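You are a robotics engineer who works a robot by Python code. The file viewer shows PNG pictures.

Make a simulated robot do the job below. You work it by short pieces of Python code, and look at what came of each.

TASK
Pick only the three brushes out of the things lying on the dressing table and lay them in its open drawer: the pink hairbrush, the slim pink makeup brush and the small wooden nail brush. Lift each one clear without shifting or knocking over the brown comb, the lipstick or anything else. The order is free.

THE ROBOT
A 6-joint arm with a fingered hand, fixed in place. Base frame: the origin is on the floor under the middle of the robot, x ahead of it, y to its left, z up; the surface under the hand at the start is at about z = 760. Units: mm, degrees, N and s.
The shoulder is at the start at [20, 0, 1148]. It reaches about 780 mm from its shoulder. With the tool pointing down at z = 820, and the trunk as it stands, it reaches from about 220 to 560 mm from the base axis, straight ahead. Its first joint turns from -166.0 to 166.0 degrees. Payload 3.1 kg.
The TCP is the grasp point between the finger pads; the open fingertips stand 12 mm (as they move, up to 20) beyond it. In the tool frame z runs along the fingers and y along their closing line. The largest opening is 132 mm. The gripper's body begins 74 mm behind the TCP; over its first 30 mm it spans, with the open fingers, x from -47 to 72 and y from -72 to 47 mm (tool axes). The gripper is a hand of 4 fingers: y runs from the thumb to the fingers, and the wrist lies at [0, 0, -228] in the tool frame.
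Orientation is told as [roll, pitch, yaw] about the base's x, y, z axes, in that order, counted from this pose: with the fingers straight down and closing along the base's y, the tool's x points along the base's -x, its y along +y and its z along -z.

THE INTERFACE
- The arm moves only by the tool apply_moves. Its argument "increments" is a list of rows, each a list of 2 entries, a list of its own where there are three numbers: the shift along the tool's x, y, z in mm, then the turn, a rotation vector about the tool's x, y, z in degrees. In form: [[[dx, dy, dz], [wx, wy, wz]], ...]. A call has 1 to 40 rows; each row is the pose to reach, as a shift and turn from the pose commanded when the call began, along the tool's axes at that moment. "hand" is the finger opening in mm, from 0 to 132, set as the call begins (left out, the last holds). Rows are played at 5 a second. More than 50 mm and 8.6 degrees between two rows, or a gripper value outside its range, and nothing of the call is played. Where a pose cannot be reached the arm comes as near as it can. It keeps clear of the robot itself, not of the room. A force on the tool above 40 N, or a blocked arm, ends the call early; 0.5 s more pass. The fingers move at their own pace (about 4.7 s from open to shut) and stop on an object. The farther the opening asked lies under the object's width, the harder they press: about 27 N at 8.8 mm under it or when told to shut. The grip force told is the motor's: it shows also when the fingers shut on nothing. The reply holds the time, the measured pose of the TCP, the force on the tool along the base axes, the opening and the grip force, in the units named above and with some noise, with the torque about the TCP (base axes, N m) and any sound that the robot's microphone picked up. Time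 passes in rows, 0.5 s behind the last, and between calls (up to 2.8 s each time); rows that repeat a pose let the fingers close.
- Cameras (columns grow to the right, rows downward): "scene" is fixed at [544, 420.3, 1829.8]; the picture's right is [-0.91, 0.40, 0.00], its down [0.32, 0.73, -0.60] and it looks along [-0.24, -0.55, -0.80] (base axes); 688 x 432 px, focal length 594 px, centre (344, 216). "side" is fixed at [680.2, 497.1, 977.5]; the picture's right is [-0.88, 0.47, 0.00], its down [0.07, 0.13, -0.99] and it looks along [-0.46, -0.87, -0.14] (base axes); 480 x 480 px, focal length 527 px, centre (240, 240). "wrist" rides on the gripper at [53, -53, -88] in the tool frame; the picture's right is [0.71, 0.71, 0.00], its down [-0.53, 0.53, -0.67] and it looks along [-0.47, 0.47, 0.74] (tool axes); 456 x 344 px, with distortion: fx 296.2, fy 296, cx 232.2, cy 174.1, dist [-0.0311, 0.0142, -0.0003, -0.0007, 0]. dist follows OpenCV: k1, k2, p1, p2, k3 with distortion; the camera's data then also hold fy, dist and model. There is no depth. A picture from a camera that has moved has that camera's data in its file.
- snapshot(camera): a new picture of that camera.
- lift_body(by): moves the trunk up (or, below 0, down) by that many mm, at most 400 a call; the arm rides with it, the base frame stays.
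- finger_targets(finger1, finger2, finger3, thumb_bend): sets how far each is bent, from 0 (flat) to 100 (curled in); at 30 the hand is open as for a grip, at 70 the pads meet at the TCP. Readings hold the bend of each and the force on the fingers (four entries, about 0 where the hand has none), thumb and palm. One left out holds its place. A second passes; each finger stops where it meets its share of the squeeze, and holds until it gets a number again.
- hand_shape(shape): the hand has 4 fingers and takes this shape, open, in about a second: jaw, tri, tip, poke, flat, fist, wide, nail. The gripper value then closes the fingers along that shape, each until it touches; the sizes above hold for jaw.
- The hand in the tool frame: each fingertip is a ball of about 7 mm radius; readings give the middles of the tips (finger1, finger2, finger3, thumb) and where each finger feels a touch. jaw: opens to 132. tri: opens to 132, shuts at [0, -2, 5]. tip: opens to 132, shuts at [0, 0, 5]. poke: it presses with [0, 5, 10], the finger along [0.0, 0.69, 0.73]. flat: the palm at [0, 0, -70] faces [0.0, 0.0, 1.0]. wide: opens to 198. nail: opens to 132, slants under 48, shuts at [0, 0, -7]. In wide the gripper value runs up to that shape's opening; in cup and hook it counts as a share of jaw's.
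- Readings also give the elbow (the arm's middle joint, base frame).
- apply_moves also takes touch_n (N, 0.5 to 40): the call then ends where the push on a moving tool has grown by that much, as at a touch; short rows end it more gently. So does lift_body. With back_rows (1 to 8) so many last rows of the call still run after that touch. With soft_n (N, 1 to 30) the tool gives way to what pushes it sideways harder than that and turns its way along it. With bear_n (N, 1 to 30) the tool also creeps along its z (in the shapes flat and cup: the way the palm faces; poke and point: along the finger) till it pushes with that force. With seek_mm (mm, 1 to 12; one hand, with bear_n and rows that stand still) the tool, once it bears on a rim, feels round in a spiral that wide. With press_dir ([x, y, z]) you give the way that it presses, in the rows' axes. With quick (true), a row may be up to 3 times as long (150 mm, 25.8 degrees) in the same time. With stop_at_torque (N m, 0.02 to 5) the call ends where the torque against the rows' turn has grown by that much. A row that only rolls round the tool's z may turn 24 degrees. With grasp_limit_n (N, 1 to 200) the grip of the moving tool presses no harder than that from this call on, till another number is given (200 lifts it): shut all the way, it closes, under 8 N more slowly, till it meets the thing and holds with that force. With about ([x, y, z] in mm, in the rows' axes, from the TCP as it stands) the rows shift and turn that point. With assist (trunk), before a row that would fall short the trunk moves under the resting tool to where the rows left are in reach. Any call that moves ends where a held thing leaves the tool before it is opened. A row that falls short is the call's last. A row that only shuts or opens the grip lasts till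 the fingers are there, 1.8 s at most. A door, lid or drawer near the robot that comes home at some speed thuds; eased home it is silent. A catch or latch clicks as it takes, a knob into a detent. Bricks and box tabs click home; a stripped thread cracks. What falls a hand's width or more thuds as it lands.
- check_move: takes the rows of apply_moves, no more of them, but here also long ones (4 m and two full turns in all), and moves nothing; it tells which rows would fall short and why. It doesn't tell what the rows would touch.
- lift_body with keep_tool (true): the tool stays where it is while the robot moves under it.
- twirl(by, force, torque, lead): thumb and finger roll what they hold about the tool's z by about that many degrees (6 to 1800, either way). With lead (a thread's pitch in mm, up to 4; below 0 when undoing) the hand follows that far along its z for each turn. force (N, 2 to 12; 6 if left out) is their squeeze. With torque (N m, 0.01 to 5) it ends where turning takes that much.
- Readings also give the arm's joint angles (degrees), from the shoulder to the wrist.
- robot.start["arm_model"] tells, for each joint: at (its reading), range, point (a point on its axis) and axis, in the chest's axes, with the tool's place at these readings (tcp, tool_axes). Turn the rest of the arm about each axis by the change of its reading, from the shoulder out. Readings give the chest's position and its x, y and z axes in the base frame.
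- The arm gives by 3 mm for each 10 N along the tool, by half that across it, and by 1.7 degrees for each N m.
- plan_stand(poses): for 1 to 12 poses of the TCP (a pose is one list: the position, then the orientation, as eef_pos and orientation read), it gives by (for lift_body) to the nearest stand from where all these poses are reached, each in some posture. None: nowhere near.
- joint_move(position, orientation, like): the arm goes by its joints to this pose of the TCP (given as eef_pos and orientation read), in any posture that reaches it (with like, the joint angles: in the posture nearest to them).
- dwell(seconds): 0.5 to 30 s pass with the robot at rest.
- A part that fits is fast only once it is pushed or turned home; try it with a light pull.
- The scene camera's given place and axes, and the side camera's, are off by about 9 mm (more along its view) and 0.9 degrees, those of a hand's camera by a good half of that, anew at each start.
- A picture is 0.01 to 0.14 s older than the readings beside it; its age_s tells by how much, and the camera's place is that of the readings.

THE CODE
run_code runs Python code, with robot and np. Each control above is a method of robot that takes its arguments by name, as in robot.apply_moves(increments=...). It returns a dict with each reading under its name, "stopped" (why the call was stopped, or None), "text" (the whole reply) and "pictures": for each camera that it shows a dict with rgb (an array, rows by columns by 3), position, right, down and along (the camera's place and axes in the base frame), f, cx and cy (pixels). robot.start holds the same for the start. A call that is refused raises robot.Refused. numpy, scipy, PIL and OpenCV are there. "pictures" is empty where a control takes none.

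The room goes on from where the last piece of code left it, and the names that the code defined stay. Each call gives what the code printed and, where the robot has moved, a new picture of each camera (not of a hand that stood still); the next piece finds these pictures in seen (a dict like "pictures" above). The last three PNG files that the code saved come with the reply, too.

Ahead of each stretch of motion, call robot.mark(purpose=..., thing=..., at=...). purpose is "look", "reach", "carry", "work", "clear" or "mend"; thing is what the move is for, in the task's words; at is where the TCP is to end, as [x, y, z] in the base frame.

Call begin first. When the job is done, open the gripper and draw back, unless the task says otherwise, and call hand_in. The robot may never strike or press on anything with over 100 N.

Request:
begin()

```text
The code runs in /workdir/runs/start0.
t: 0.0
eef_pos: [170.2, -298.1, 1003.1]
orientation: [0.0, 0.1, 0.0]
force: [0.5, -0.4, 0.2]
moment: [-0.01, 0.0, 0.02]
opening: 131.8
finger_force: 0.0
shape: jaw
bend: [30.0, 30.0, 30.0, 30.0]
finger forces: [0.0, 0.0, 0.0, 0.0, 0.0, 0.0]
fingertips: [[72.1, -0.2, 4.7], [0.1, 71.5, 5.3], [-72.1, 1.1, 4.8], [0.3, -73.2, 5.0]]
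joint angles: [63.2, 18.3, 0.0, 116.4, 0.0, 45.3, -153.2]
elbow: [73.0, -104.0, 1399.8]
trunk travel left (down, up): [-273.0, 113.0]
chest position: [-0.0, 0.6, 1147.7]
chest axes: [[1.0, 0.0, -0.0005], [0.0, 1.0, 0.0], [0.0005, 0.0, 1.0]]
at 0 s; pictures: scene, wrist, side
```

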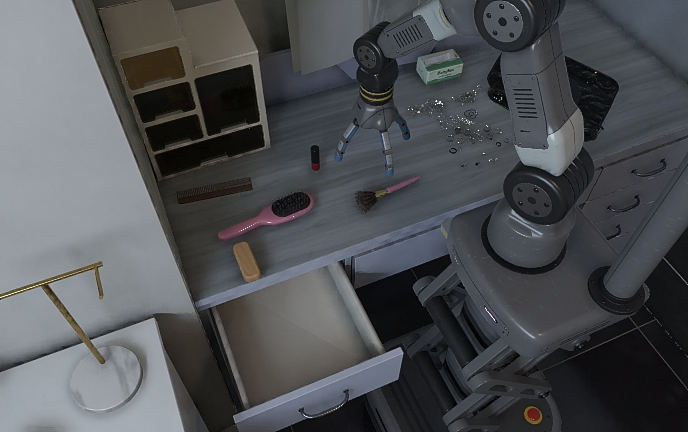

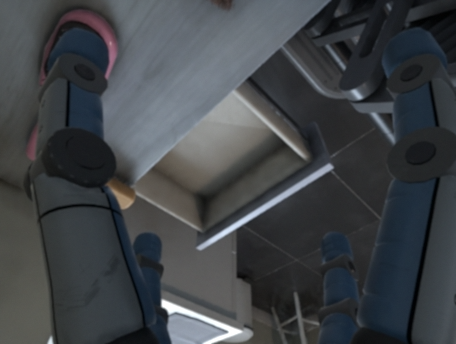

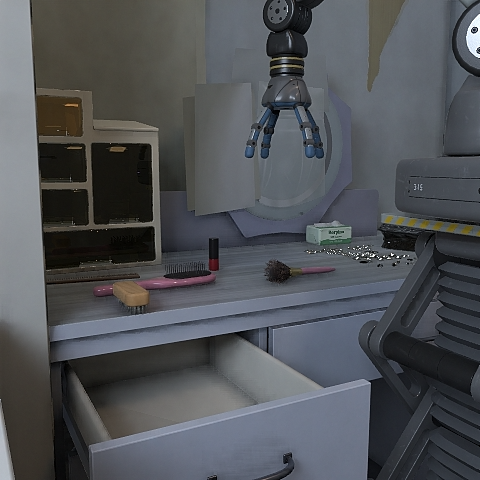

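```python
from PIL import Image
import cv2, json
S=robot.start
print({k:v for k,v in S.items() if k not in('pictures','text')})
for c,p in S['pictures'].items():
    print(c,{k:v for k,v in p.items() if k!='rgb'})
def crop(img,box,s,name):
    im=Image.fromarray(np.asarray(img).astype(np.uint8)).crop(box)
    im=im.resize((im.width*s,im.height*s),Image.BICUBIC); im.save(name)
def avg(cam,n=8):
    ps=[robot.snapshot(camera=cam)['pictures'][cam] for i in range(n)]
    p=dict(ps[0]); p['rgb']=np.mean([q['rgb'].astype(float) for q in ps],0)
    return p
P0={c:avg(c) for c in ['scene','side','wrist']}
def br(a,g=0.7): return (255*(np.asarray(a)/255.)**g).clip(0,255)
crop(br(P0['scene']['rgb']),(150,120,450,432),4,'a.png')
crop(br(P0['side']['rgb']),(30,220,390,480),4,'b.png')
crop(br(P0['wrist']['rgb']),(0,0,456,344),3,'c.png')
```

```text
{'stopped': None, 't': 0.0, 'eef_pos': [170.2, -298.1, 1003.1], 'orientation': [0.0, 0.1, 0.0], 'force': [0.5, -0.4, 0.2], 'moment': [-0.01, 0.0, 0.02], 'opening': 131.8, 'finger_force': 0.0, 'shape': 'jaw', 'bend': [30.0, 30.0, 30.0, 30.0], 'finger forces': [0.0, 0.0, 0.0, 0.0, 0.0, 0.0], 'fingertips': [[72.1, -0.2, 4.7], [0.1, 71.5, 5.3], [-72.1, 1.1, 4.8], [0.3, -73.2, 5.0]], 'joint angles': [63.2, 18.3, 0.0, 116.4, 0.0, 45.3, -153.2], 'elbow': [73.0, -104.0, 1399.8], 'trunk travel left (down, up)': [-273.0, 113.0], 'chest position': [-0.0, 0.6, 1147.7], 'chest axes': [[1.0, 0.0, -0.0005], [0.0, 1.0, 0.0], [0.0005, 0.0, 1.0]], 'arm_model': {'at': [63.22, 18.3, 0.0, 116.38, -0.01, 45.31, -153.21], 'range': [[-164.0, 164.0], [-84.0, 118.0], [0.0, 0.0], [2.0, 147.0], [-164.0, 164.0], [-115.0, 115.0], [-172.0, 172.0]], 'point': [[19.5, 0.0, -150.4], [19.5, 0.0, 0.7], [31.1, -23.1, 79.0], [72.6, -105.4, 251.0], [110.9, -181.4, 214.1], [169.9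, -298.1, 84.8], [169.9, -298.1, 14.8]], 'axis': [[0.0005, 0.0, -1.0], [0.8928, 0.4505, 0.0004], [0.0, 0.0, 0.0], [0.8928, 0.4505, 0.0004], [0.3207, -0.6348, -0.703], [0.8927, 0.4506, 0.0003], [0.0004, -0.0002, -1.0]], 'slides': [False, False, False, False, False, False, False], 'tcp': [170.0, -298.2, -143.1], 'tool_axes': [[-1.0, 0.0, -0.0004], [0.0, 1.0, -0.0002], [0.0004, -0.0002, -1.0]]}}
scene {'position': array([ 544. ,  420.3, 1829.8]), 'right': array([-0.9144,  0.4048,  0.    ]), 'down': array([ 0.3233,  0.7302, -0.6019]), 'along': array([-0.2437, -0.5504, -0.7986]), 'f': 593.5, 'cx': 344.0, 'cy': 216.0, 'age_s': 0.098}
wrist {'position': array([ 118.1, -352.2, 1090.6]), 'right': array([-0.706 ,  0.7082, -0.0011]), 'down': array([0.5268, 0.5262, 0.6676]), 'along': array([ 0.4734,  0.4708, -0.7446]), 'f': 296.2, 'cx': 232.2, 'cy': 174.1, 'fy': 296.0, 'dist': array([-0.0311,  0.0142, -0.0003, -0.0007,  0.    ]), 'model': 'radial', 'age_s': 0.088}
side {'position': array([680.2, 497.1, 977.5]), 'right': array([-0.8836,  0.4682,  0.    ]), 'down': array([ 0.0677,  0.1277, -0.9895]), 'along': array([-0.4633, -0.8744, -0.1445]), 'f': 526.8, 'cx': 240.0, 'cy': 240.0, 'age_s': 0.101}
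at 0 s; pictures: a.png, b.png, c.png
```

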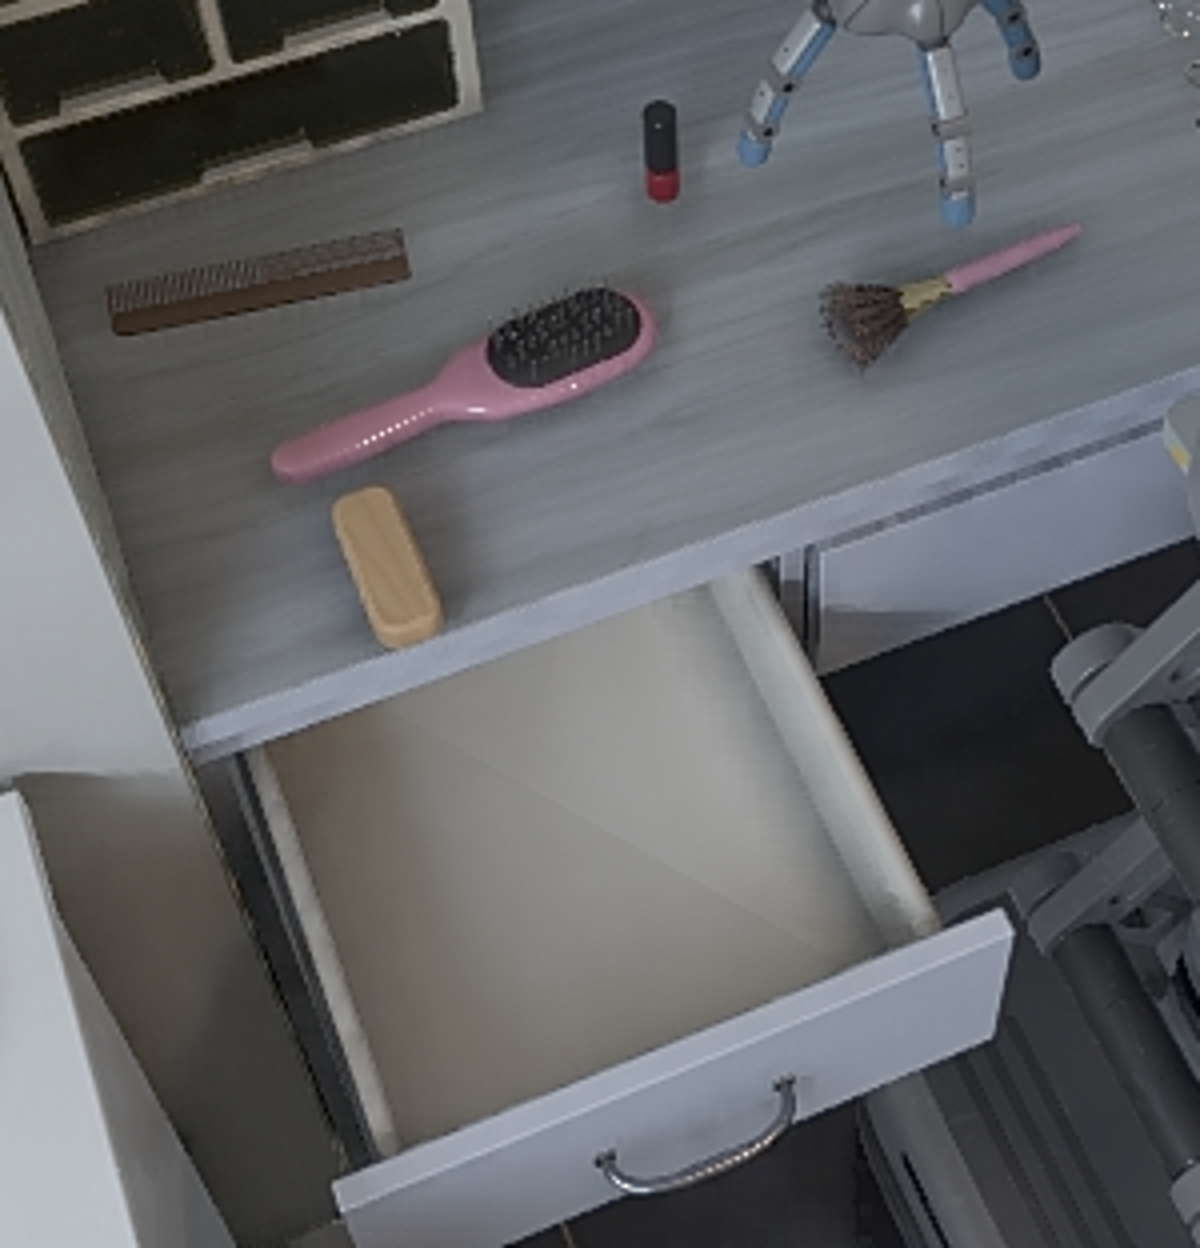

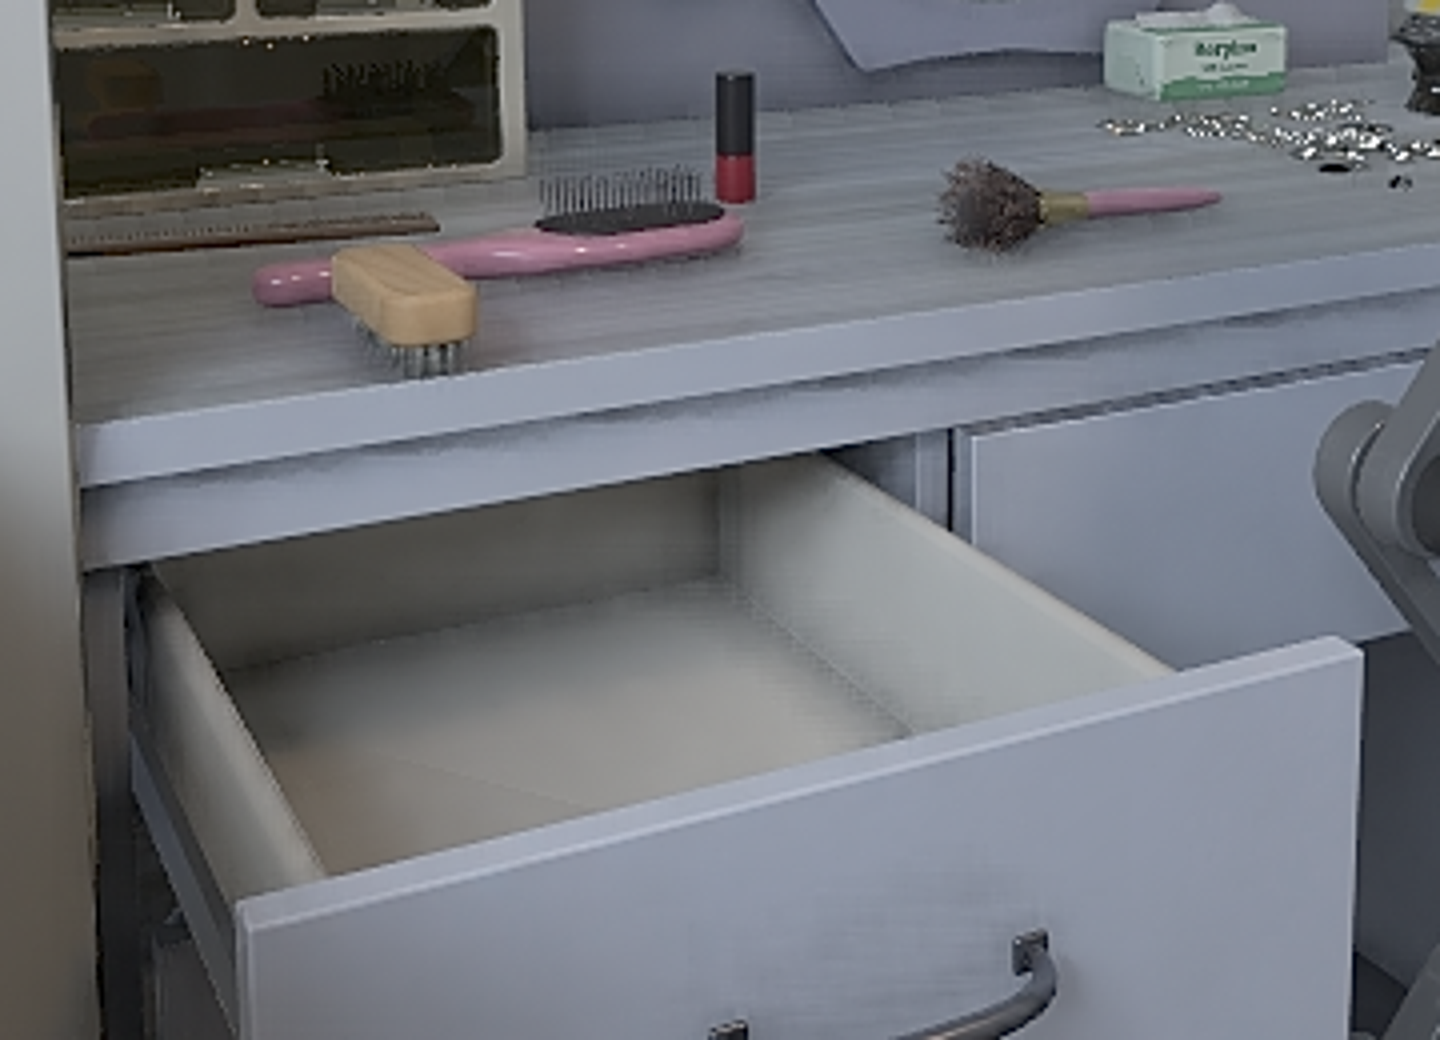

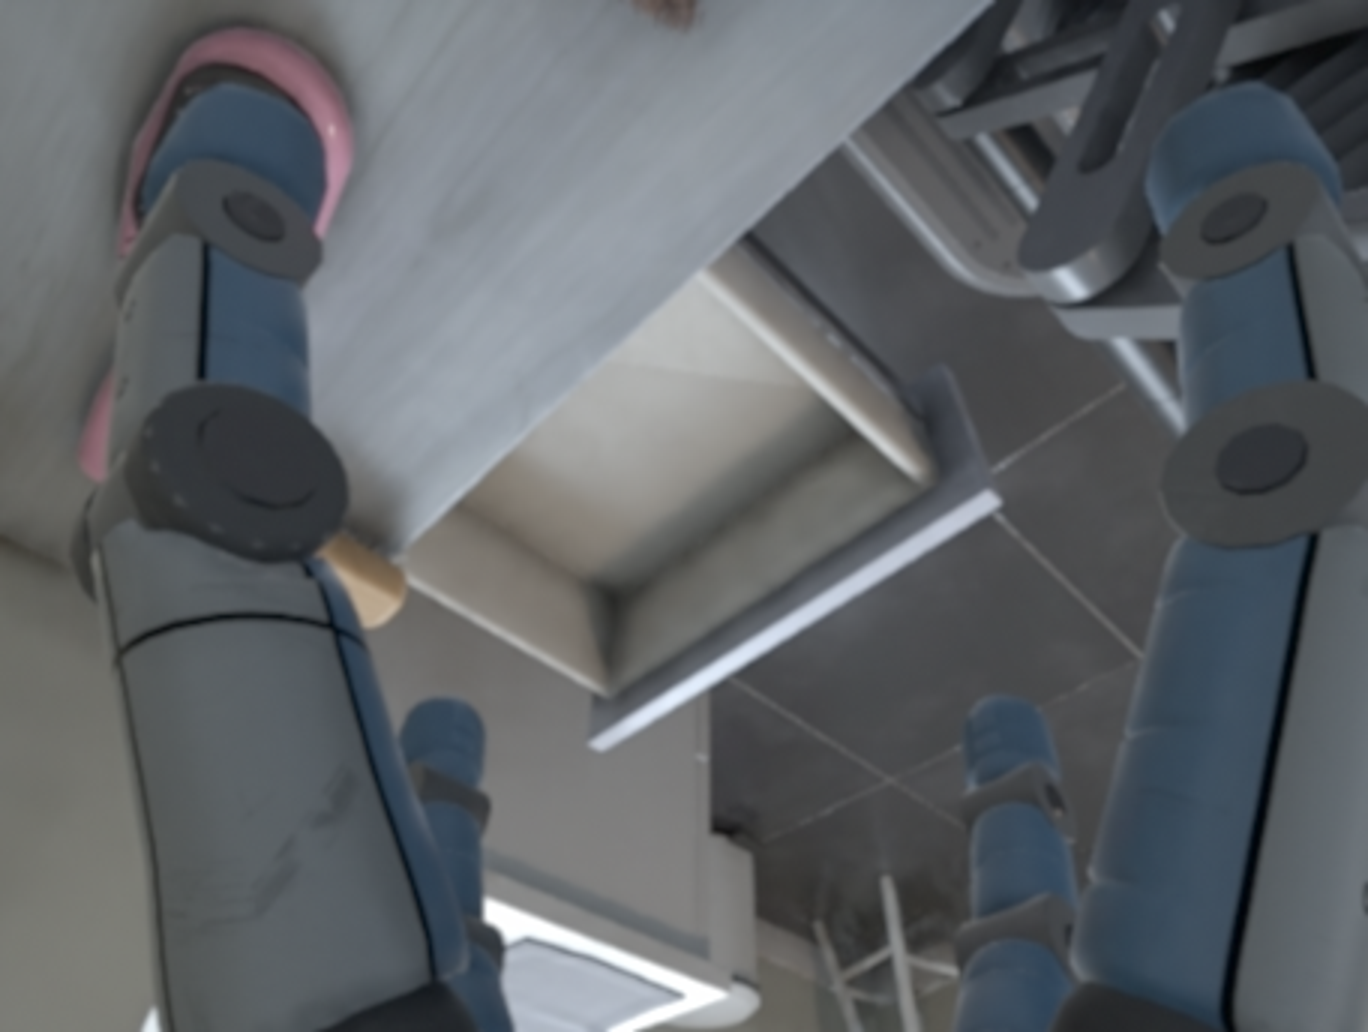

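```python
from scipy.spatial.transform import Rotation as Rot
def ray(p,u,v):
    if 'dist' in p:
        K=np.array([[p['f'],0,p['cx']],[0,p['fy'],p['cy']],[0,0,1]])
        x,y=cv2.undistortPoints(np.array([[[u,v]]],float),K,np.array(p['dist']))[0,0]
    else: x=(u-p['cx'])/p['f']; y=(v-p['cy'])/p['f']
    d=p['right']*x+p['down']*y+p['along']
    return np.array(p['position'],float),d/np.linalg.norm(d)
def proj(p,X):
    d=np.array(X,float)-p['position']; x=d@p['right']/(d@p['along']); y=d@p['down']/(d@p['along'])
    if 'dist' in p:
        k1,k2,p1,p2,k3=p['dist']; r=x*x+y*y; s=1+k1*r+k2*r*r
        x,y=x*s+2*p1*x*y+p2*(r+2*x*x),y*s+p1*(r+2*y*y)+2*p2*x*y
    return np.array([p['cx']+p['f']*x,p['cy']+p.get('fy',p['f'])*y])
def onz(p,u,v,z):
    o,d=ray(p,u,v); return o+d*(z-o[2])/d[2]
def tri(*rs):
    A=np.zeros((3,3));b=np.zeros(3)
    for o,d in rs:
        M=np.eye(3)-np.outer(d,d);A+=M;b+=M@o
    X=np.linalg.solve(A,b)
    return X,[round(float(np.linalg.norm(np.cross(X-o,d))),1) for o,d in rs]
np.set_printoptions(precision=1,suppress=True)
A=lambda x,y:(150+x/4-.5,120+y/4-.5)
B=lambda x,y:(30+x/4-.5,220+y/4-.5)
C=lambda x,y:(x/3-.5,y/3-.5)
sc,sd,wr=P0['scene'],P0['side'],P0['wrist']
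pts={'lip top':(A(659,108),B(735,74),None),'lip bot':(A(663,194),B(736,199),None),
'mk tip':(A(1080,230),B(1222,197),None),'mk ferr/handle':(A(949,284),B(1088,204),None),'mk ferr/hair':(A(903,301),B(1042,208),None),
'hb end':(A(274,464),B(255,286),None),'hb head':(A(657,318),B(745,228),None),
'front R top outer':(A(1013,930),B(1361,652),C(1000,503)),'front R top inner':(A(1002,909),B(1338,636),C(988,489)),
'front L top outer':(A(342,1212),B(248,927),C(600,752)),'front L top inner':(A(333,1184),B(240,903),C(588,742)),
}
for k,(a,b,c) in pts.items():
    rs=[ray(sc,*a),ray(sd,*b)]
    print(k,*tri(*rs), tri(*rs,ray(wr,*c)) if c else '')
R0=np.diag([-1.,1,-1])
for f in S['fingertips']:
    X=np.array(S['eef_pos'])+R0@f
    print(X,proj(sc,X),proj(sd,X),proj(wr,X))
crop(br(sc['rgb']),(310,20,440,190),7,'a.png')
crop(br(sd['rgb']),(220,0,350,170),7,'b.png')
```

```text
lip top [ 219.5 -488.   822.9] [1.6, 1.6] 
lip bot [ 223.3 -479.2  758.6] [1.8, 1.8] 
mk tip [   9.  -349.7  762.5] [1.5, 1.5] 
mk ferr/handle [ 100.9 -338.2  769.9] [0.7, 0.7] 
mk ferr/hair [ 130.4 -335.9  771.3] [0.3, 0.3] 
hb end [ 494.1 -376.   766. ] [0.8, 0.8] 
hb head [ 263.3 -386.5  765.2] [0.5, 0.5] 
front R top outer [229.8   5.3 697.5] [0.4, 0.4] (array([231. ,   6.8, 699.4]), [1.0, 1.1, 0.7])
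front R top inner [229.7  -6.5 698.5] [0.0, 0.0] (array([230.2,  -6.1, 699.1]), [0.4, 0.3, 0.3])
front L top outer [584.5   4.5 698.6] [0.8, 0.8] (array([584.8,   6.3, 700.9]), [1.1, 1.4, 0.8])
front L top inner [583.9 -10.2 697.3] [1.3, 1.3] (array([583.9,  -7.9, 699.6]), [2.1, 1.4, 1.1])
[  98.1 -298.3  998.4] [403.4 130.4] [317.7 151.5] [412.9  23.2]
[ 170.1 -226.6  997.8] [386.7 166.6] [308.  150.6] [333.1 234.8]
[ 242.3 -297.   998.3] [336.4 152.7] [248.9 150.7] [139.  237.2]
[ 169.9 -371.3  998.1] [354.8 117.2] [263.5 152. ] [58.9 19.9]
at 0 s; pictures: a.png, b.png
```

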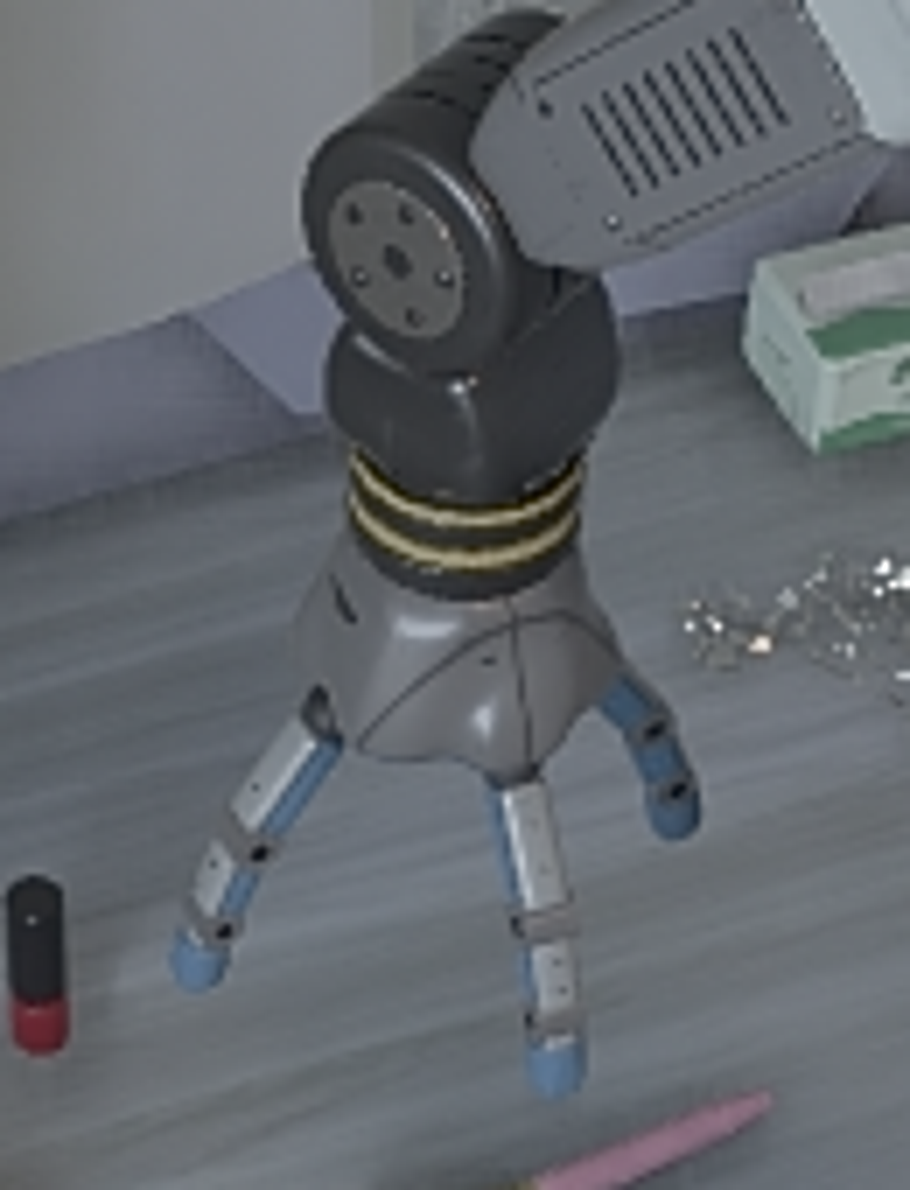

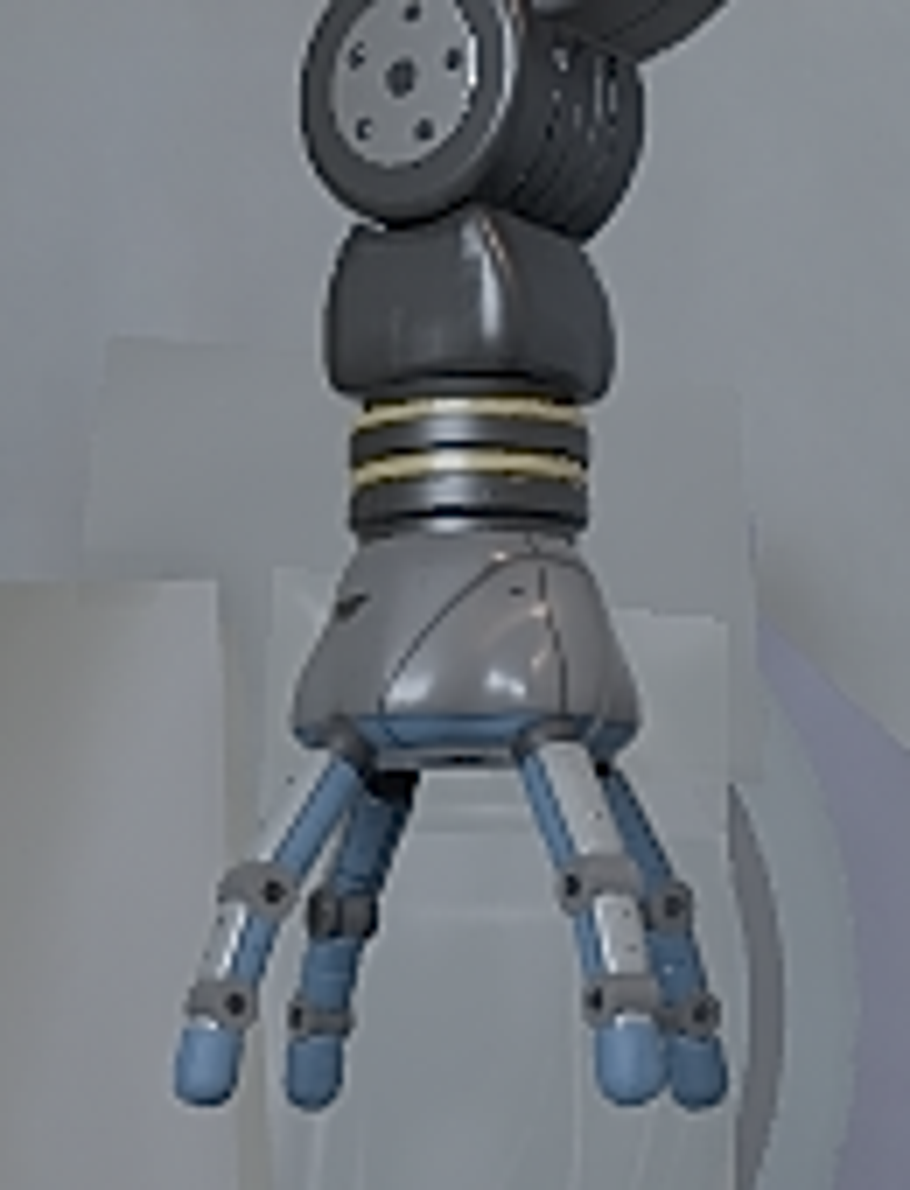

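```python
crop(br(sc['rgb']),(205,175,330,290),10,'a.png')
crop(br(sd['rgb']),(85,230,230,330),10,'b.png')
im1=Image.fromarray(br(sc['rgb']).astype(np.uint8)).crop((340,165,440,220)).resize((1200,660),Image.BICUBIC)
im2=Image.fromarray(br(sd['rgb']).astype(np.uint8)).crop((250,250,350,295)).resize((1200,540),Image.BICUBIC)
im=Image.new('RGB',(1200,1200));im.paste(im1,(0,0));im.paste(im2,(0,660));im.save('c.png')
```

```text
at 0 s; pictures: a.png, b.png, c.png
```

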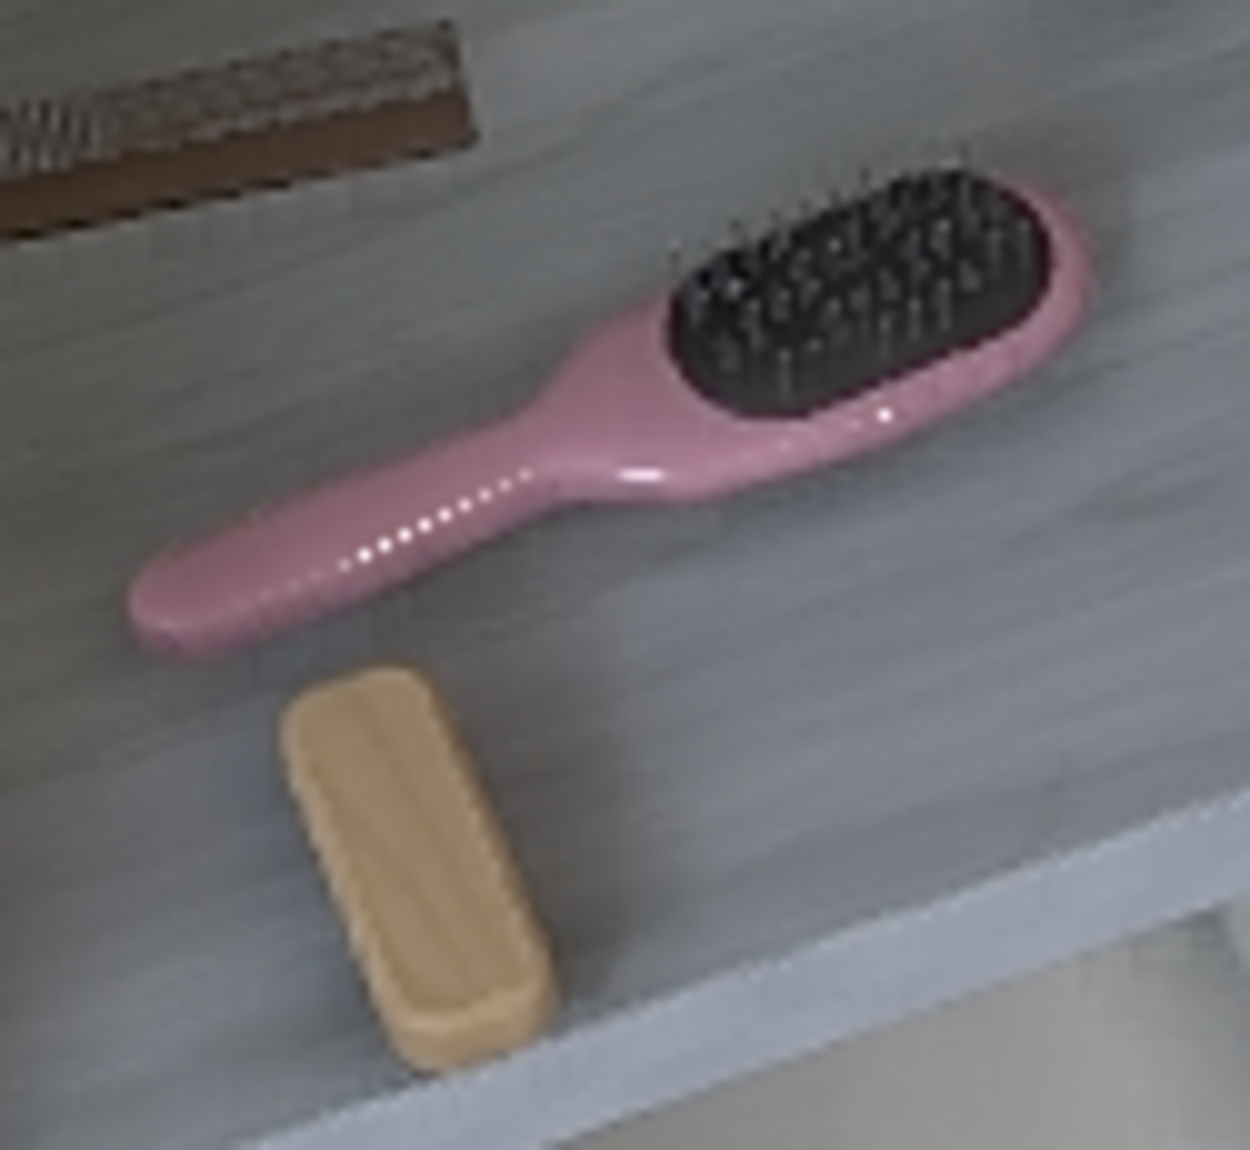

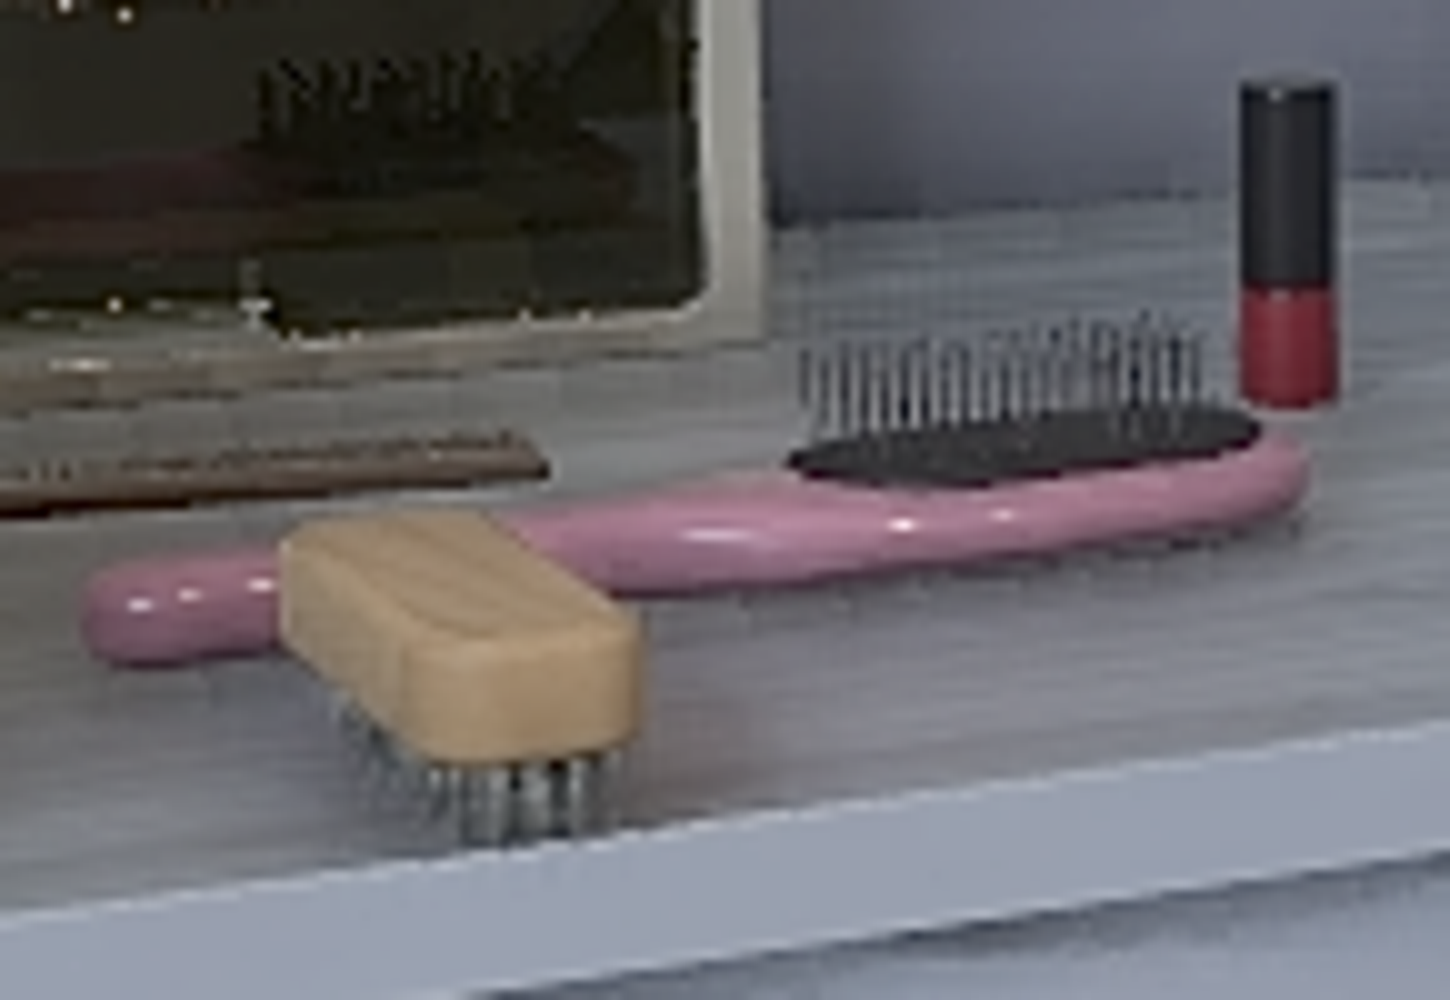

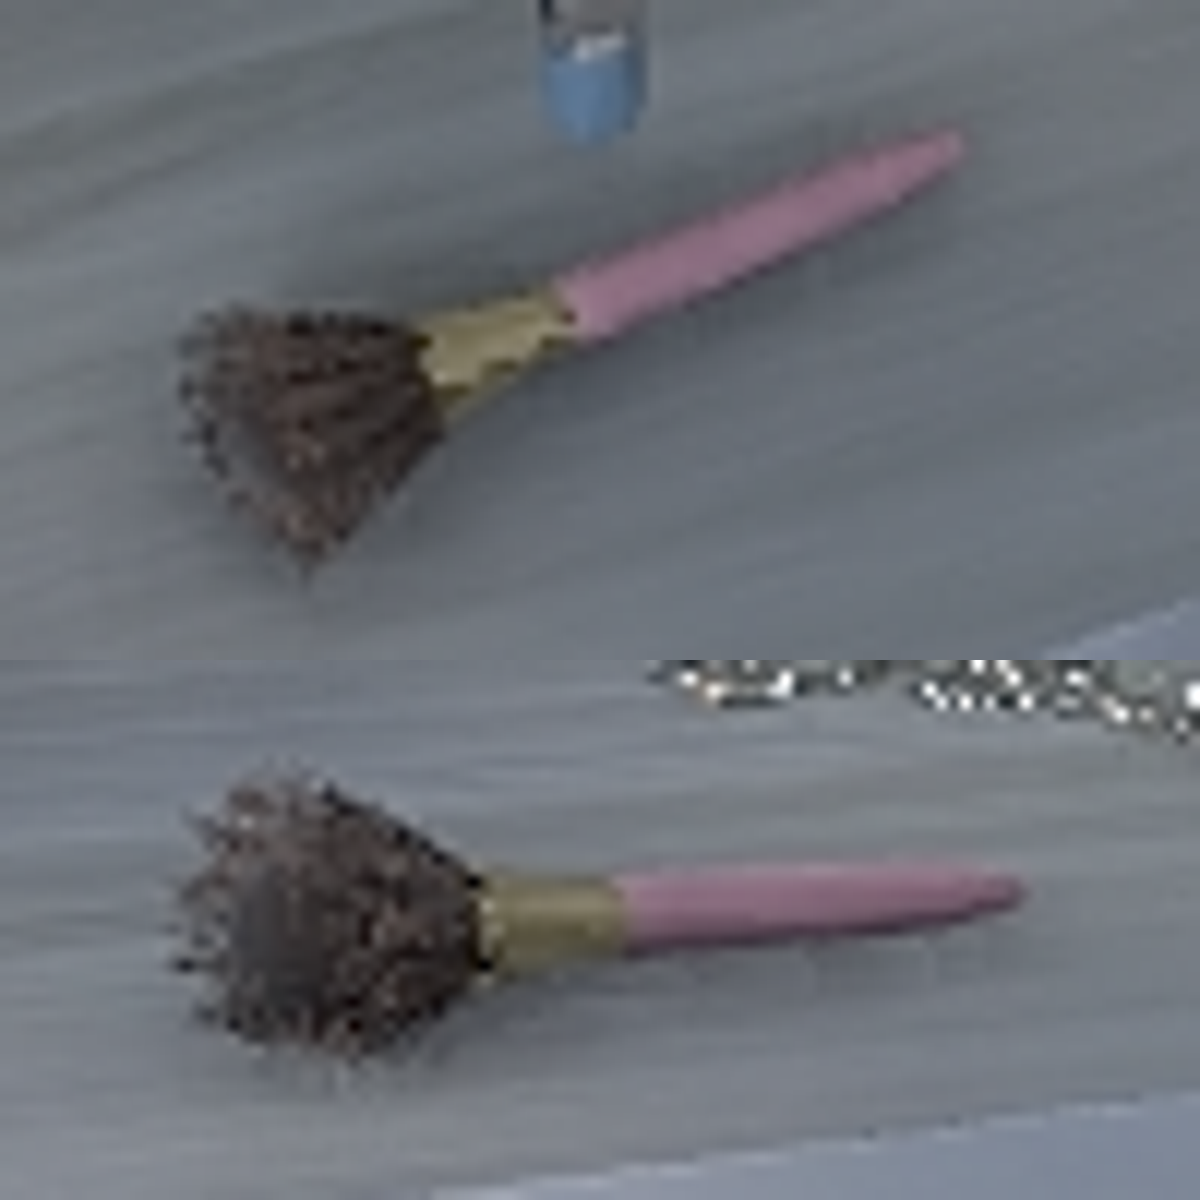

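```python
from scipy.optimize import least_squares
def Z(x0,y0,s): return lambda x,y:(x0+x/s-.5,y0+y/s-.5)
def corr(p,q):
    M=np.array([p['right'],p['down'],p['along']]).T
    M2=M@Rot.from_rotvec(np.radians(q[3:])).as_matrix()
    r=dict(p); r['position']=p['position']+M@q[:3]; r['right'],r['down'],r['along']=M2.T
    return r
obs=[] # (camtype, pic, name or xyz, uv, sigma)
lobs=[] # table-edge line observations
def add(ct,p,n,uv,s=0.7): obs.append((ct,p,n,np.array(uv,float),s))
ft=[np.array(S['eef_pos'])+R0@np.array(f) for f in [[72.6,0,5],[0,72.6,5],[-72.6,0,5],[0,-72.6,5]]]
a=Z(310,20,7);b=Z(220,0,7)
for i,uv in enumerate([(674,815),(556,1070),(198,966)]): add('scene',sc,ft[i],a(*uv))
for i,uv in enumerate([(699,1082),(630,1076),(204,1078),(314,1085)]): add('side',sd,ft[i],b(*uv))
a=Z(340,165,12);b=Z(250,250-55,12)
for n,u,v in [('mk tip',(964,142),(1027,889)),('mk j',(566,313),(622,915)),('mk h',(428,374),(485,928))]:
    add('scene',sc,n,a(*u));add('side',sd,n,b(*v))
a=Z(205,175,10);b=Z(85,230,10)
for n,u,v in [('comb c',(479,142),(549,468)),('nb far',(350,676),(378,517)),('nb near',(476,1004),(540,637))]:
    add('scene',sc,n,a(*u),1);add('side',sd,n,b(*v),1)
add('scene',sc,'lip top',A(659,112));add('side',sd,'lip top',b(1288,84))
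add('scene',sc,'lip bot',A(663,191));add('side',sd,'lip bot',b(1290,400))
add('scene',sc,'org',A(482,111));add('side',sd,'org',b(765,340))
for k in pts:
    if k.startswith('front'):
        add('scene',sc,k,pts[k][0]);add('side',sd,k,pts[k][1]);add('wrist',wr,k,pts[k][2])
for uv in [A(183,727),A(600,577),A(1190,368)]: lobs.append(('scene',sc,uv))
for uv in [B(78,427),B(700,344),B(1430,248)]: lobs.append(('side',sd,uv))
for uv in [C(405,548),C(700,270),C(990,2)]: lobs.append(('wrist',wr,uv))
ZT=[760,3]
def BA(verbose=True):
    names=sorted({o[2] for o in obs if isinstance(o[2],str)})
    X0=[tri(*[ray(o[1],*o[3]) for o in obs if isinstance(o[2],str) and o[2]==n])[0] for n in names]
    ci={'scene':0,'side':1,'wrist':2}
    sig=np.array([4.5,4.5,8,.52,.52,.52]*2+[2.7,2.7,4.5,.3,.3,.3])
    def res(x):
        q=x[:18].reshape(3,6); zt,ye,sl=x[18:21]; X=dict(zip(names,x[21:].reshape(-1,3)))
        r=list(x[:18]/sig)+[(zt-ZT[0])/ZT[1],(X['lip bot'][2]-zt)/1,(X['org'][2]-zt)/1.5,(X['comb c'][2]-zt-2)/1.5,
            (X['front R top outer'][2]-X['front L top outer'][2])/.5]
        for ct,p,n,uv,s in obs:
            r+=list((proj(corr(p,q[ci[ct]]),X[n] if isinstance(n,str) else n)-uv)/s)
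        for ct,p,uv in lobs:
            pc=corr(p,q[ci[ct]]); o,d=ray(pc,*uv); nn=np.cross(np.array([400,ye,zt])-o,[1,sl,0]); nn/=np.linalg.norm(nn)
            r.append(nn@d*p['f']/0.8)
        return np.array(r)
    s=least_squares(res,np.r_[np.zeros(18),760,-225,0,np.ravel(X0)],loss='soft_l1',f_scale=2,x_scale='jac')
    Q=dict(zip(ci,s.x[:18].reshape(3,6))); X=dict(zip(names,s.x[21:].reshape(-1,3)))
    if verbose:
        print('cost',s.cost,len(s.fun),'table z, edge y, slope',s.x[18:20],round(s.x[20],4))
        for k in Q: print(k,np.round(Q[k],2).tolist())
        for k in X: print(k,X[k])
    return Q,X
Q,X=BA()
scc,sdc,wrc=corr(sc,Q['scene']),corr(sd,Q['side']),corr(wr,Q['wrist'])
print('floor front-left corner (wrist) at z', [onz(wrc,*C(612,597),z) for z in (590,600,610,620)])
print('left wall top front',tri(ray(wrc,*C(610,692)),ray(scc,*A(402,1150))))
print('back right floor corner (side)',[onz(sdc,*B(722,577),z) for z in (590,600,610,620)])
print('right floor edge (side)',[onz(sdc,*B(910,732),z) for z in (590,600,610,620)])
print('right floor edge (scene)',[onz(scc,*A(885,945),z) for z in (590,600,610,620)])
for z in (675,685,695):
  print('right wall top',z,onz(sdc,*B(1150,675),z),onz(scc,*A(925,925),z),onz(wrc,*C(920,484),z),onz(wrc,*C(698,275),z))
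  print('left wall top',z,onz(sdc,*B(325,872),z),onz(scc,*A(400,1145),z),onz(wrc,*C(610,690),z),onz(wrc,*C(410,572),z))
a=Z(205,175,10)
print('hairbrush outline',[onz(scc,*a(*u),769)[:2] for u in [(130,615),(250,512),(290,630),(400,462),(440,565),(510,420),(550,505),(610,320),(700,497),(1000,375),(1095,260)]])
print('nail top',[onz(scc,*a(*u),X['nb near'][2])[:2] for u in [(285,730),(425,680),(395,1010),(535,960)]])
```

```text
cost 10.367612846730804 106 table z, edge y, slope [ 761.  -246.1] -0.0002
scene [-2.74, -2.61, -0.56, 0.31, 0.03, -0.58]
side [-0.04, -4.62, 5.62, 0.05, -0.06, -0.14]
wrist [-1.64, -3.76, -7.62, 0.2, -0.1, -0.1]
comb c [ 381.3 -485.5  763.3]
front L top inner [580.  -14.9 701.2]
front L top outer [581.   -0.7 702.2]
front R top inner [225.1 -15.  701.9]
front R top outer [226.1  -2.  702.1]
lip bot [ 219.9 -491.9  761.1]
lip top [ 219.6 -493.1  828.1]
mk h [ 128.6 -343.2  775.3]
mk j [  97.7 -348.4  773.6]
mk tip [   3.3 -362.4  766.7]
nb far [ 457.2 -329.1  793.6]
nb near [ 457.7 -240.8  793.5]
org [ 298.4 -597.4  761.9]
floor front-left corner (wrist) at z [array([539.5, -36.5, 590. ]), array([531.1, -42.9, 600. ]), array([522.6, -49.3, 610. ]), array([514.2, -55.7, 620. ])]
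left wall top front (array([545.2, -25.9, 678.2]), [0.9, 0.9])
back right floor corner (side) [array([ 264.7, -414.8,  590. ]), array([ 275.2, -391.6,  600. ]), array([ 285.8, -368.5,  610. ]), array([ 296.3, -345.3,  620. ])]
right floor edge (side) [array([ 266.8, -223.7,  590. ]), array([ 277.3, -205.4,  600. ]), array([ 287.8, -187.1,  610. ]), array([ 298.3, -168.8,  620. ])]
right floor edge (scene) [array([262.9, -64.3, 590. ]), array([265.1, -60.5, 600. ]), array([267.4, -56.6, 610. ]), array([269.7, -52.7, 620. ])]
right wall top 675 [261.  -68.1 675. ] [258.3 -33.2 675. ] [260.4 -24.4 675. ] [ 259.4 -215.8  675. ]
left wall top 675 [545.9 -68.1 675. ] [545.9 -30.5 675. ] [545.8 -24.5 675. ] [ 545.1 -201.7  675. ]
right wall top 685 [274.6 -49.8 685. ] [260.8 -29.3 685. ] [256.8 -32.3 685. ] [ 255.9 -219.2  685. ]
left wall top 685 [550.2 -49.9 685. ] [545.9 -26.7 685. ] [535.5 -32.5 685. ] [ 534.8 -205.4  685. ]
right wall top 695 [288.2 -31.5 695. ] [263.3 -25.4 695. ] [253.3 -40.3 695. ] [ 252.4 -222.6  695. ]
left wall top 695 [554.5 -31.6 695. ] [545.9 -22.8 695. ] [525.1 -40.5 695. ] [ 524.5 -209.2  695. ]
hairbrush outline [array([ 494. , -381.2]), array([ 461.7, -397.9]), array([ 463. , -363.6]), array([ 426.9, -398.1]), array([ 427.4, -367.4]), array([ 400.6, -399.7]), array([ 399.9, -373.6]), array([ 370.7, -418. ]), array([ 368.5, -362.6]), array([ 294.8, -368.4]), array([ 262.7, -390.9])]
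nail top [array([ 473.4, -321.1]), array([ 442.4, -321.8]), array([ 473.1, -245.9]), array([ 443.1, -246. ])]
at 0 s; pictures: none, as the robot has not moved
```

```python
def Rof(rpy): return Rot.from_euler('xyz',rpy,degrees=True).as_matrix()@R0
cmd={'p':np.array([170.1,-298.1,1003.3]),'R':Rof([0,0,0])}
def row(p,R):
    return [(cmd['R'].T@(np.array(p,float)-cmd['p'])).tolist(),np.degrees(Rot.from_matrix(cmd['R'].T@R).as_rotvec()).tolist()]
poses=[[82,-351,777,0,0,-36],[425,-384,776,0,0,-42],[458,-285,786,0,0,-45],[360,-85,603,0,0,-45],[450,-170,603,0,0,-45],[490,-90,612,0,0,-45],[458,-285,850,0,0,-45]]
for p in poses:
    print(p,robot.check_move(increments=[row(p[:3],Rof(p[3:]))])['text'])
print(robot.plan_stand(poses=poses))
```

```text
[82, -351, 777, 0, 0, -36] every row is in reach
fingertips at the last pose, as now bent (base frame): [[24.0, -309.0, 773.0], [125.0, -293.0, 773.0], [141.0, -393.0, 773.0], [39.0, -410.0, 773.0]]
[425, -384, 776, 0, 0, -42] would fall short: row 1 (row 1: the arm is stretched; short by 33.0 mm and 4.0 degrees; no clear posture reaches the last pose from here; it does with the tool turned by [-20.0, -22.0, 0.0] degrees about the base axes; with assist the robot looks for a place from which the rows are in reach)
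fingertips at the last pose, as now bent (base frame): [[372.0, -336.0, 772.0], [474.0, -331.0, 772.0], [479.0, -432.0, 772.0], [377.0, -438.0, 772.0]]
[458, -285, 786, 0, 0, -45] every row is in reach
fingertips at the last pose, as now bent (base frame): [[407.0, -234.0, 782.0], [509.0, -234.0, 782.0], [509.0, -336.0, 782.0], [407.0, -337.0, 782.0]]
[360, -85, 603, 0, 0, -45] every row is in reach
fingertips at the last pose, as now bent (base frame): [[309.0, -34.0, 599.0], [411.0, -34.0, 599.0], [411.0, -136.0, 599.0], [309.0, -137.0, 599.0]]
[450, -170, 603, 0, 0, -45] would fall short: row 1 (row 1: the arm is stretched; short by 16.0 mm and 1.0 degrees; the last pose is in reach with the trunk moved by -150.0 mm; with assist the robot looks for a place from which the rows are in reach)
fingertips at the last pose, as now bent (base frame): [[399.0, -119.0, 599.0], [501.0, -119.0, 599.0], [501.0, -221.0, 599.0], [399.0, -222.0, 599.0]]
[490, -90, 612, 0, 0, -45] would fall short: row 1 (row 1: the arm is stretched; short by 25.0 mm and 2.0 degrees; the last pose is in reach with the trunk moved by -150.0 mm; with assist the robot looks for a place from which the rows are in reach)
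fingertips at the last pose, as now bent (base frame): [[439.0, -39.0, 608.0], [541.0, -39.0, 608.0], [541.0, -141.0, 608.0], [439.0, -142.0, 608.0]]
[458, -285, 850, 0, 0, -45] every row is in reach
fingertips at the last pose, as now bent (base frame): [[407.0, -234.0, 846.0], [509.0, -234.0, 846.0], [509.0, -336.0, 846.0], [407.0, -337.0, 846.0]]
{'stopped': None, 'text': 'by: None', 'by': None, 'pictures': {}}
at 0 s; pictures: scene, wrist, side
```

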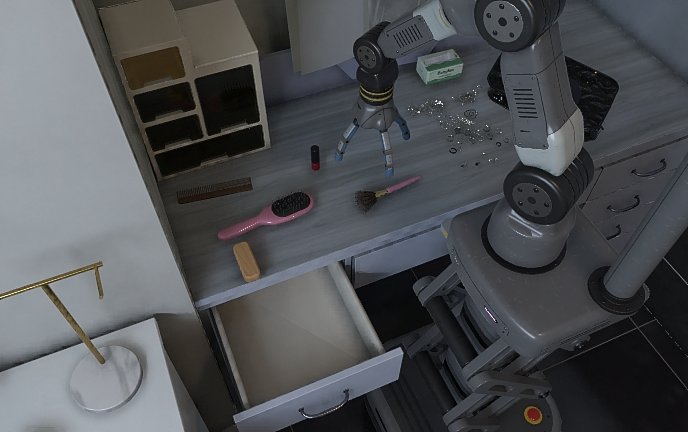

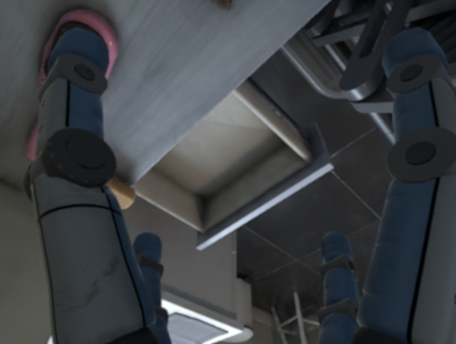

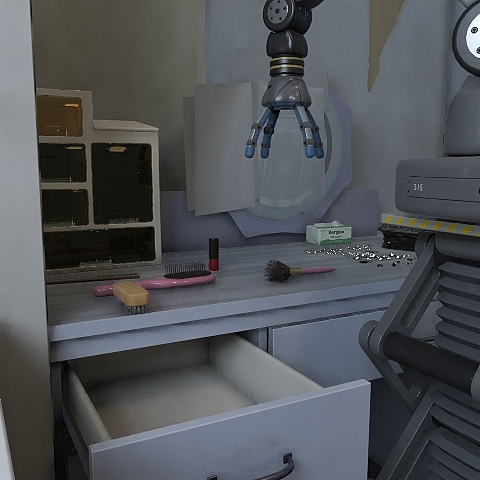

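```python
from scipy.interpolate import BSpline
cmd['yaw']=0.
def show(r):
    for k in ['stopped','t','eef_pos','orientation','force','moment','opening','finger_force','bend','finger forces','fingertips','joint angles','chest position']:
        print(k,r.get(k))
    for k in r:
        if 'touch' in k or 'sound' in k or 'mean' in k: print(k,r[k])
def plan(ctrl,yaw=None,n=None,vmax=40,yr=(0,1)):
    P=np.array([cmd['p']]+[np.array(c,float) for c in ctrl]); k=min(2,len(P)-1)
    t=np.r_[[0]*k,np.linspace(0,1,len(P)-k+1),[1]*k]
    D=BSpline(t,P,k)(np.linspace(0,1,600)); s=np.r_[0,np.cumsum(np.linalg.norm(np.diff(D,axis=0),axis=1))]
    yaw=cmd['yaw'] if yaw is None else yaw
    if n is None: n=int(max(3,np.ceil(1.5*s[-1]/vmax),np.ceil(1.5*abs(yaw-cmd['yaw'])/(yr[1]-yr[0])/7)))
    out=[]
    for i in range(1,n+1):
        u=i/n; e=3*u*u-2*u**3
        p=np.array([np.interp(e*s[-1],s,D[:,j]) for j in range(3)])
        out.append((p,cmd['yaw']+(yaw-cmd['yaw'])*np.clip((e-yr[0])/(yr[1]-yr[0]),0,1)))
    return out
def rows(path): return [row(p,Rof([0,0,y])) for p,y in path]
def run(path,**kw):
    r=robot.apply_moves(increments=rows(path),**kw)
    if r['stopped'] is None:
        cmd['p']=np.array(path[-1][0]);cmd['yaw']=path[-1][1];cmd['R']=Rof([0,0,cmd['yaw']])
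    else:
        cmd['p']=np.array(r['eef_pos']);cmd['yaw']=r['orientation'][2];cmd['R']=Rof(r['orientation'])
    return r
path=plan([[82,-351,890],[82,-351,820]],yaw=-36.3,n=12)
print(robot.check_move(increments=rows(path))['text'])
robot.mark(purpose='reach',thing='slim pink makeup brush',at=[82,-351,777])
r=run(path,hand=60);print(r['text'])
P1={c:avg(c) for c in ['scene','side','wrist']};r1=r
crop(br(P1['wrist']['rgb']),(0,0,456,344),3,'a.png')
crop(br(P1['scene']['rgb']),(330,110,450,220),10,'b.png')
crop(br(P1['side']['rgb']),(245,180,365,295),10,'c.png')
```

```text
every row is in reach
fingertips at the last pose, as now bent (base frame): [[24.0, -308.0, 816.0], [125.0, -293.0, 816.0], [140.0, -394.0, 816.0], [39.0, -410.0, 816.0]]
t: 3.5
eef_pos: [82.6, -351.2, 821.3]
orientation: [-0.1, -0.1, -36.2]
force: [0.3, -0.5, -0.4]
moment: [0.01, -0.01, -0.05]
opening: 59.9
finger_force: 0.1
shape: jaw
bend: [52.0, 52.0, 52.0, 51.0]
finger forces: [0.0, 0.0, 0.1, 0.0, 0.0, 0.0]
fingertips: [[36.2, 0.0, 4.5], [0.2, 35.9, 4.7], [-35.5, 0.0, 5.7], [-0.4, -37.1, 5.6]]
joint angles: [80.0, 51.1, 0.0, 109.6, 0.1, 18.9, -133.9]
elbow: [60.2, -228.4, 1297.8]
joints allow a turn about the tool's z of: [300.0, -40.0]
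trunk travel left (down, up): [-273.0, 113.0]
chest position: [-0.2, 0.1, 1147.7]
chest axes: [[1.0, 0.0, -0.0003], [0.0, 1.0, 0.0004], [0.0003, -0.0004, 1.0]]
at 4 s; pictures: scene, wrist, side, a.png, b.png, c.png
```

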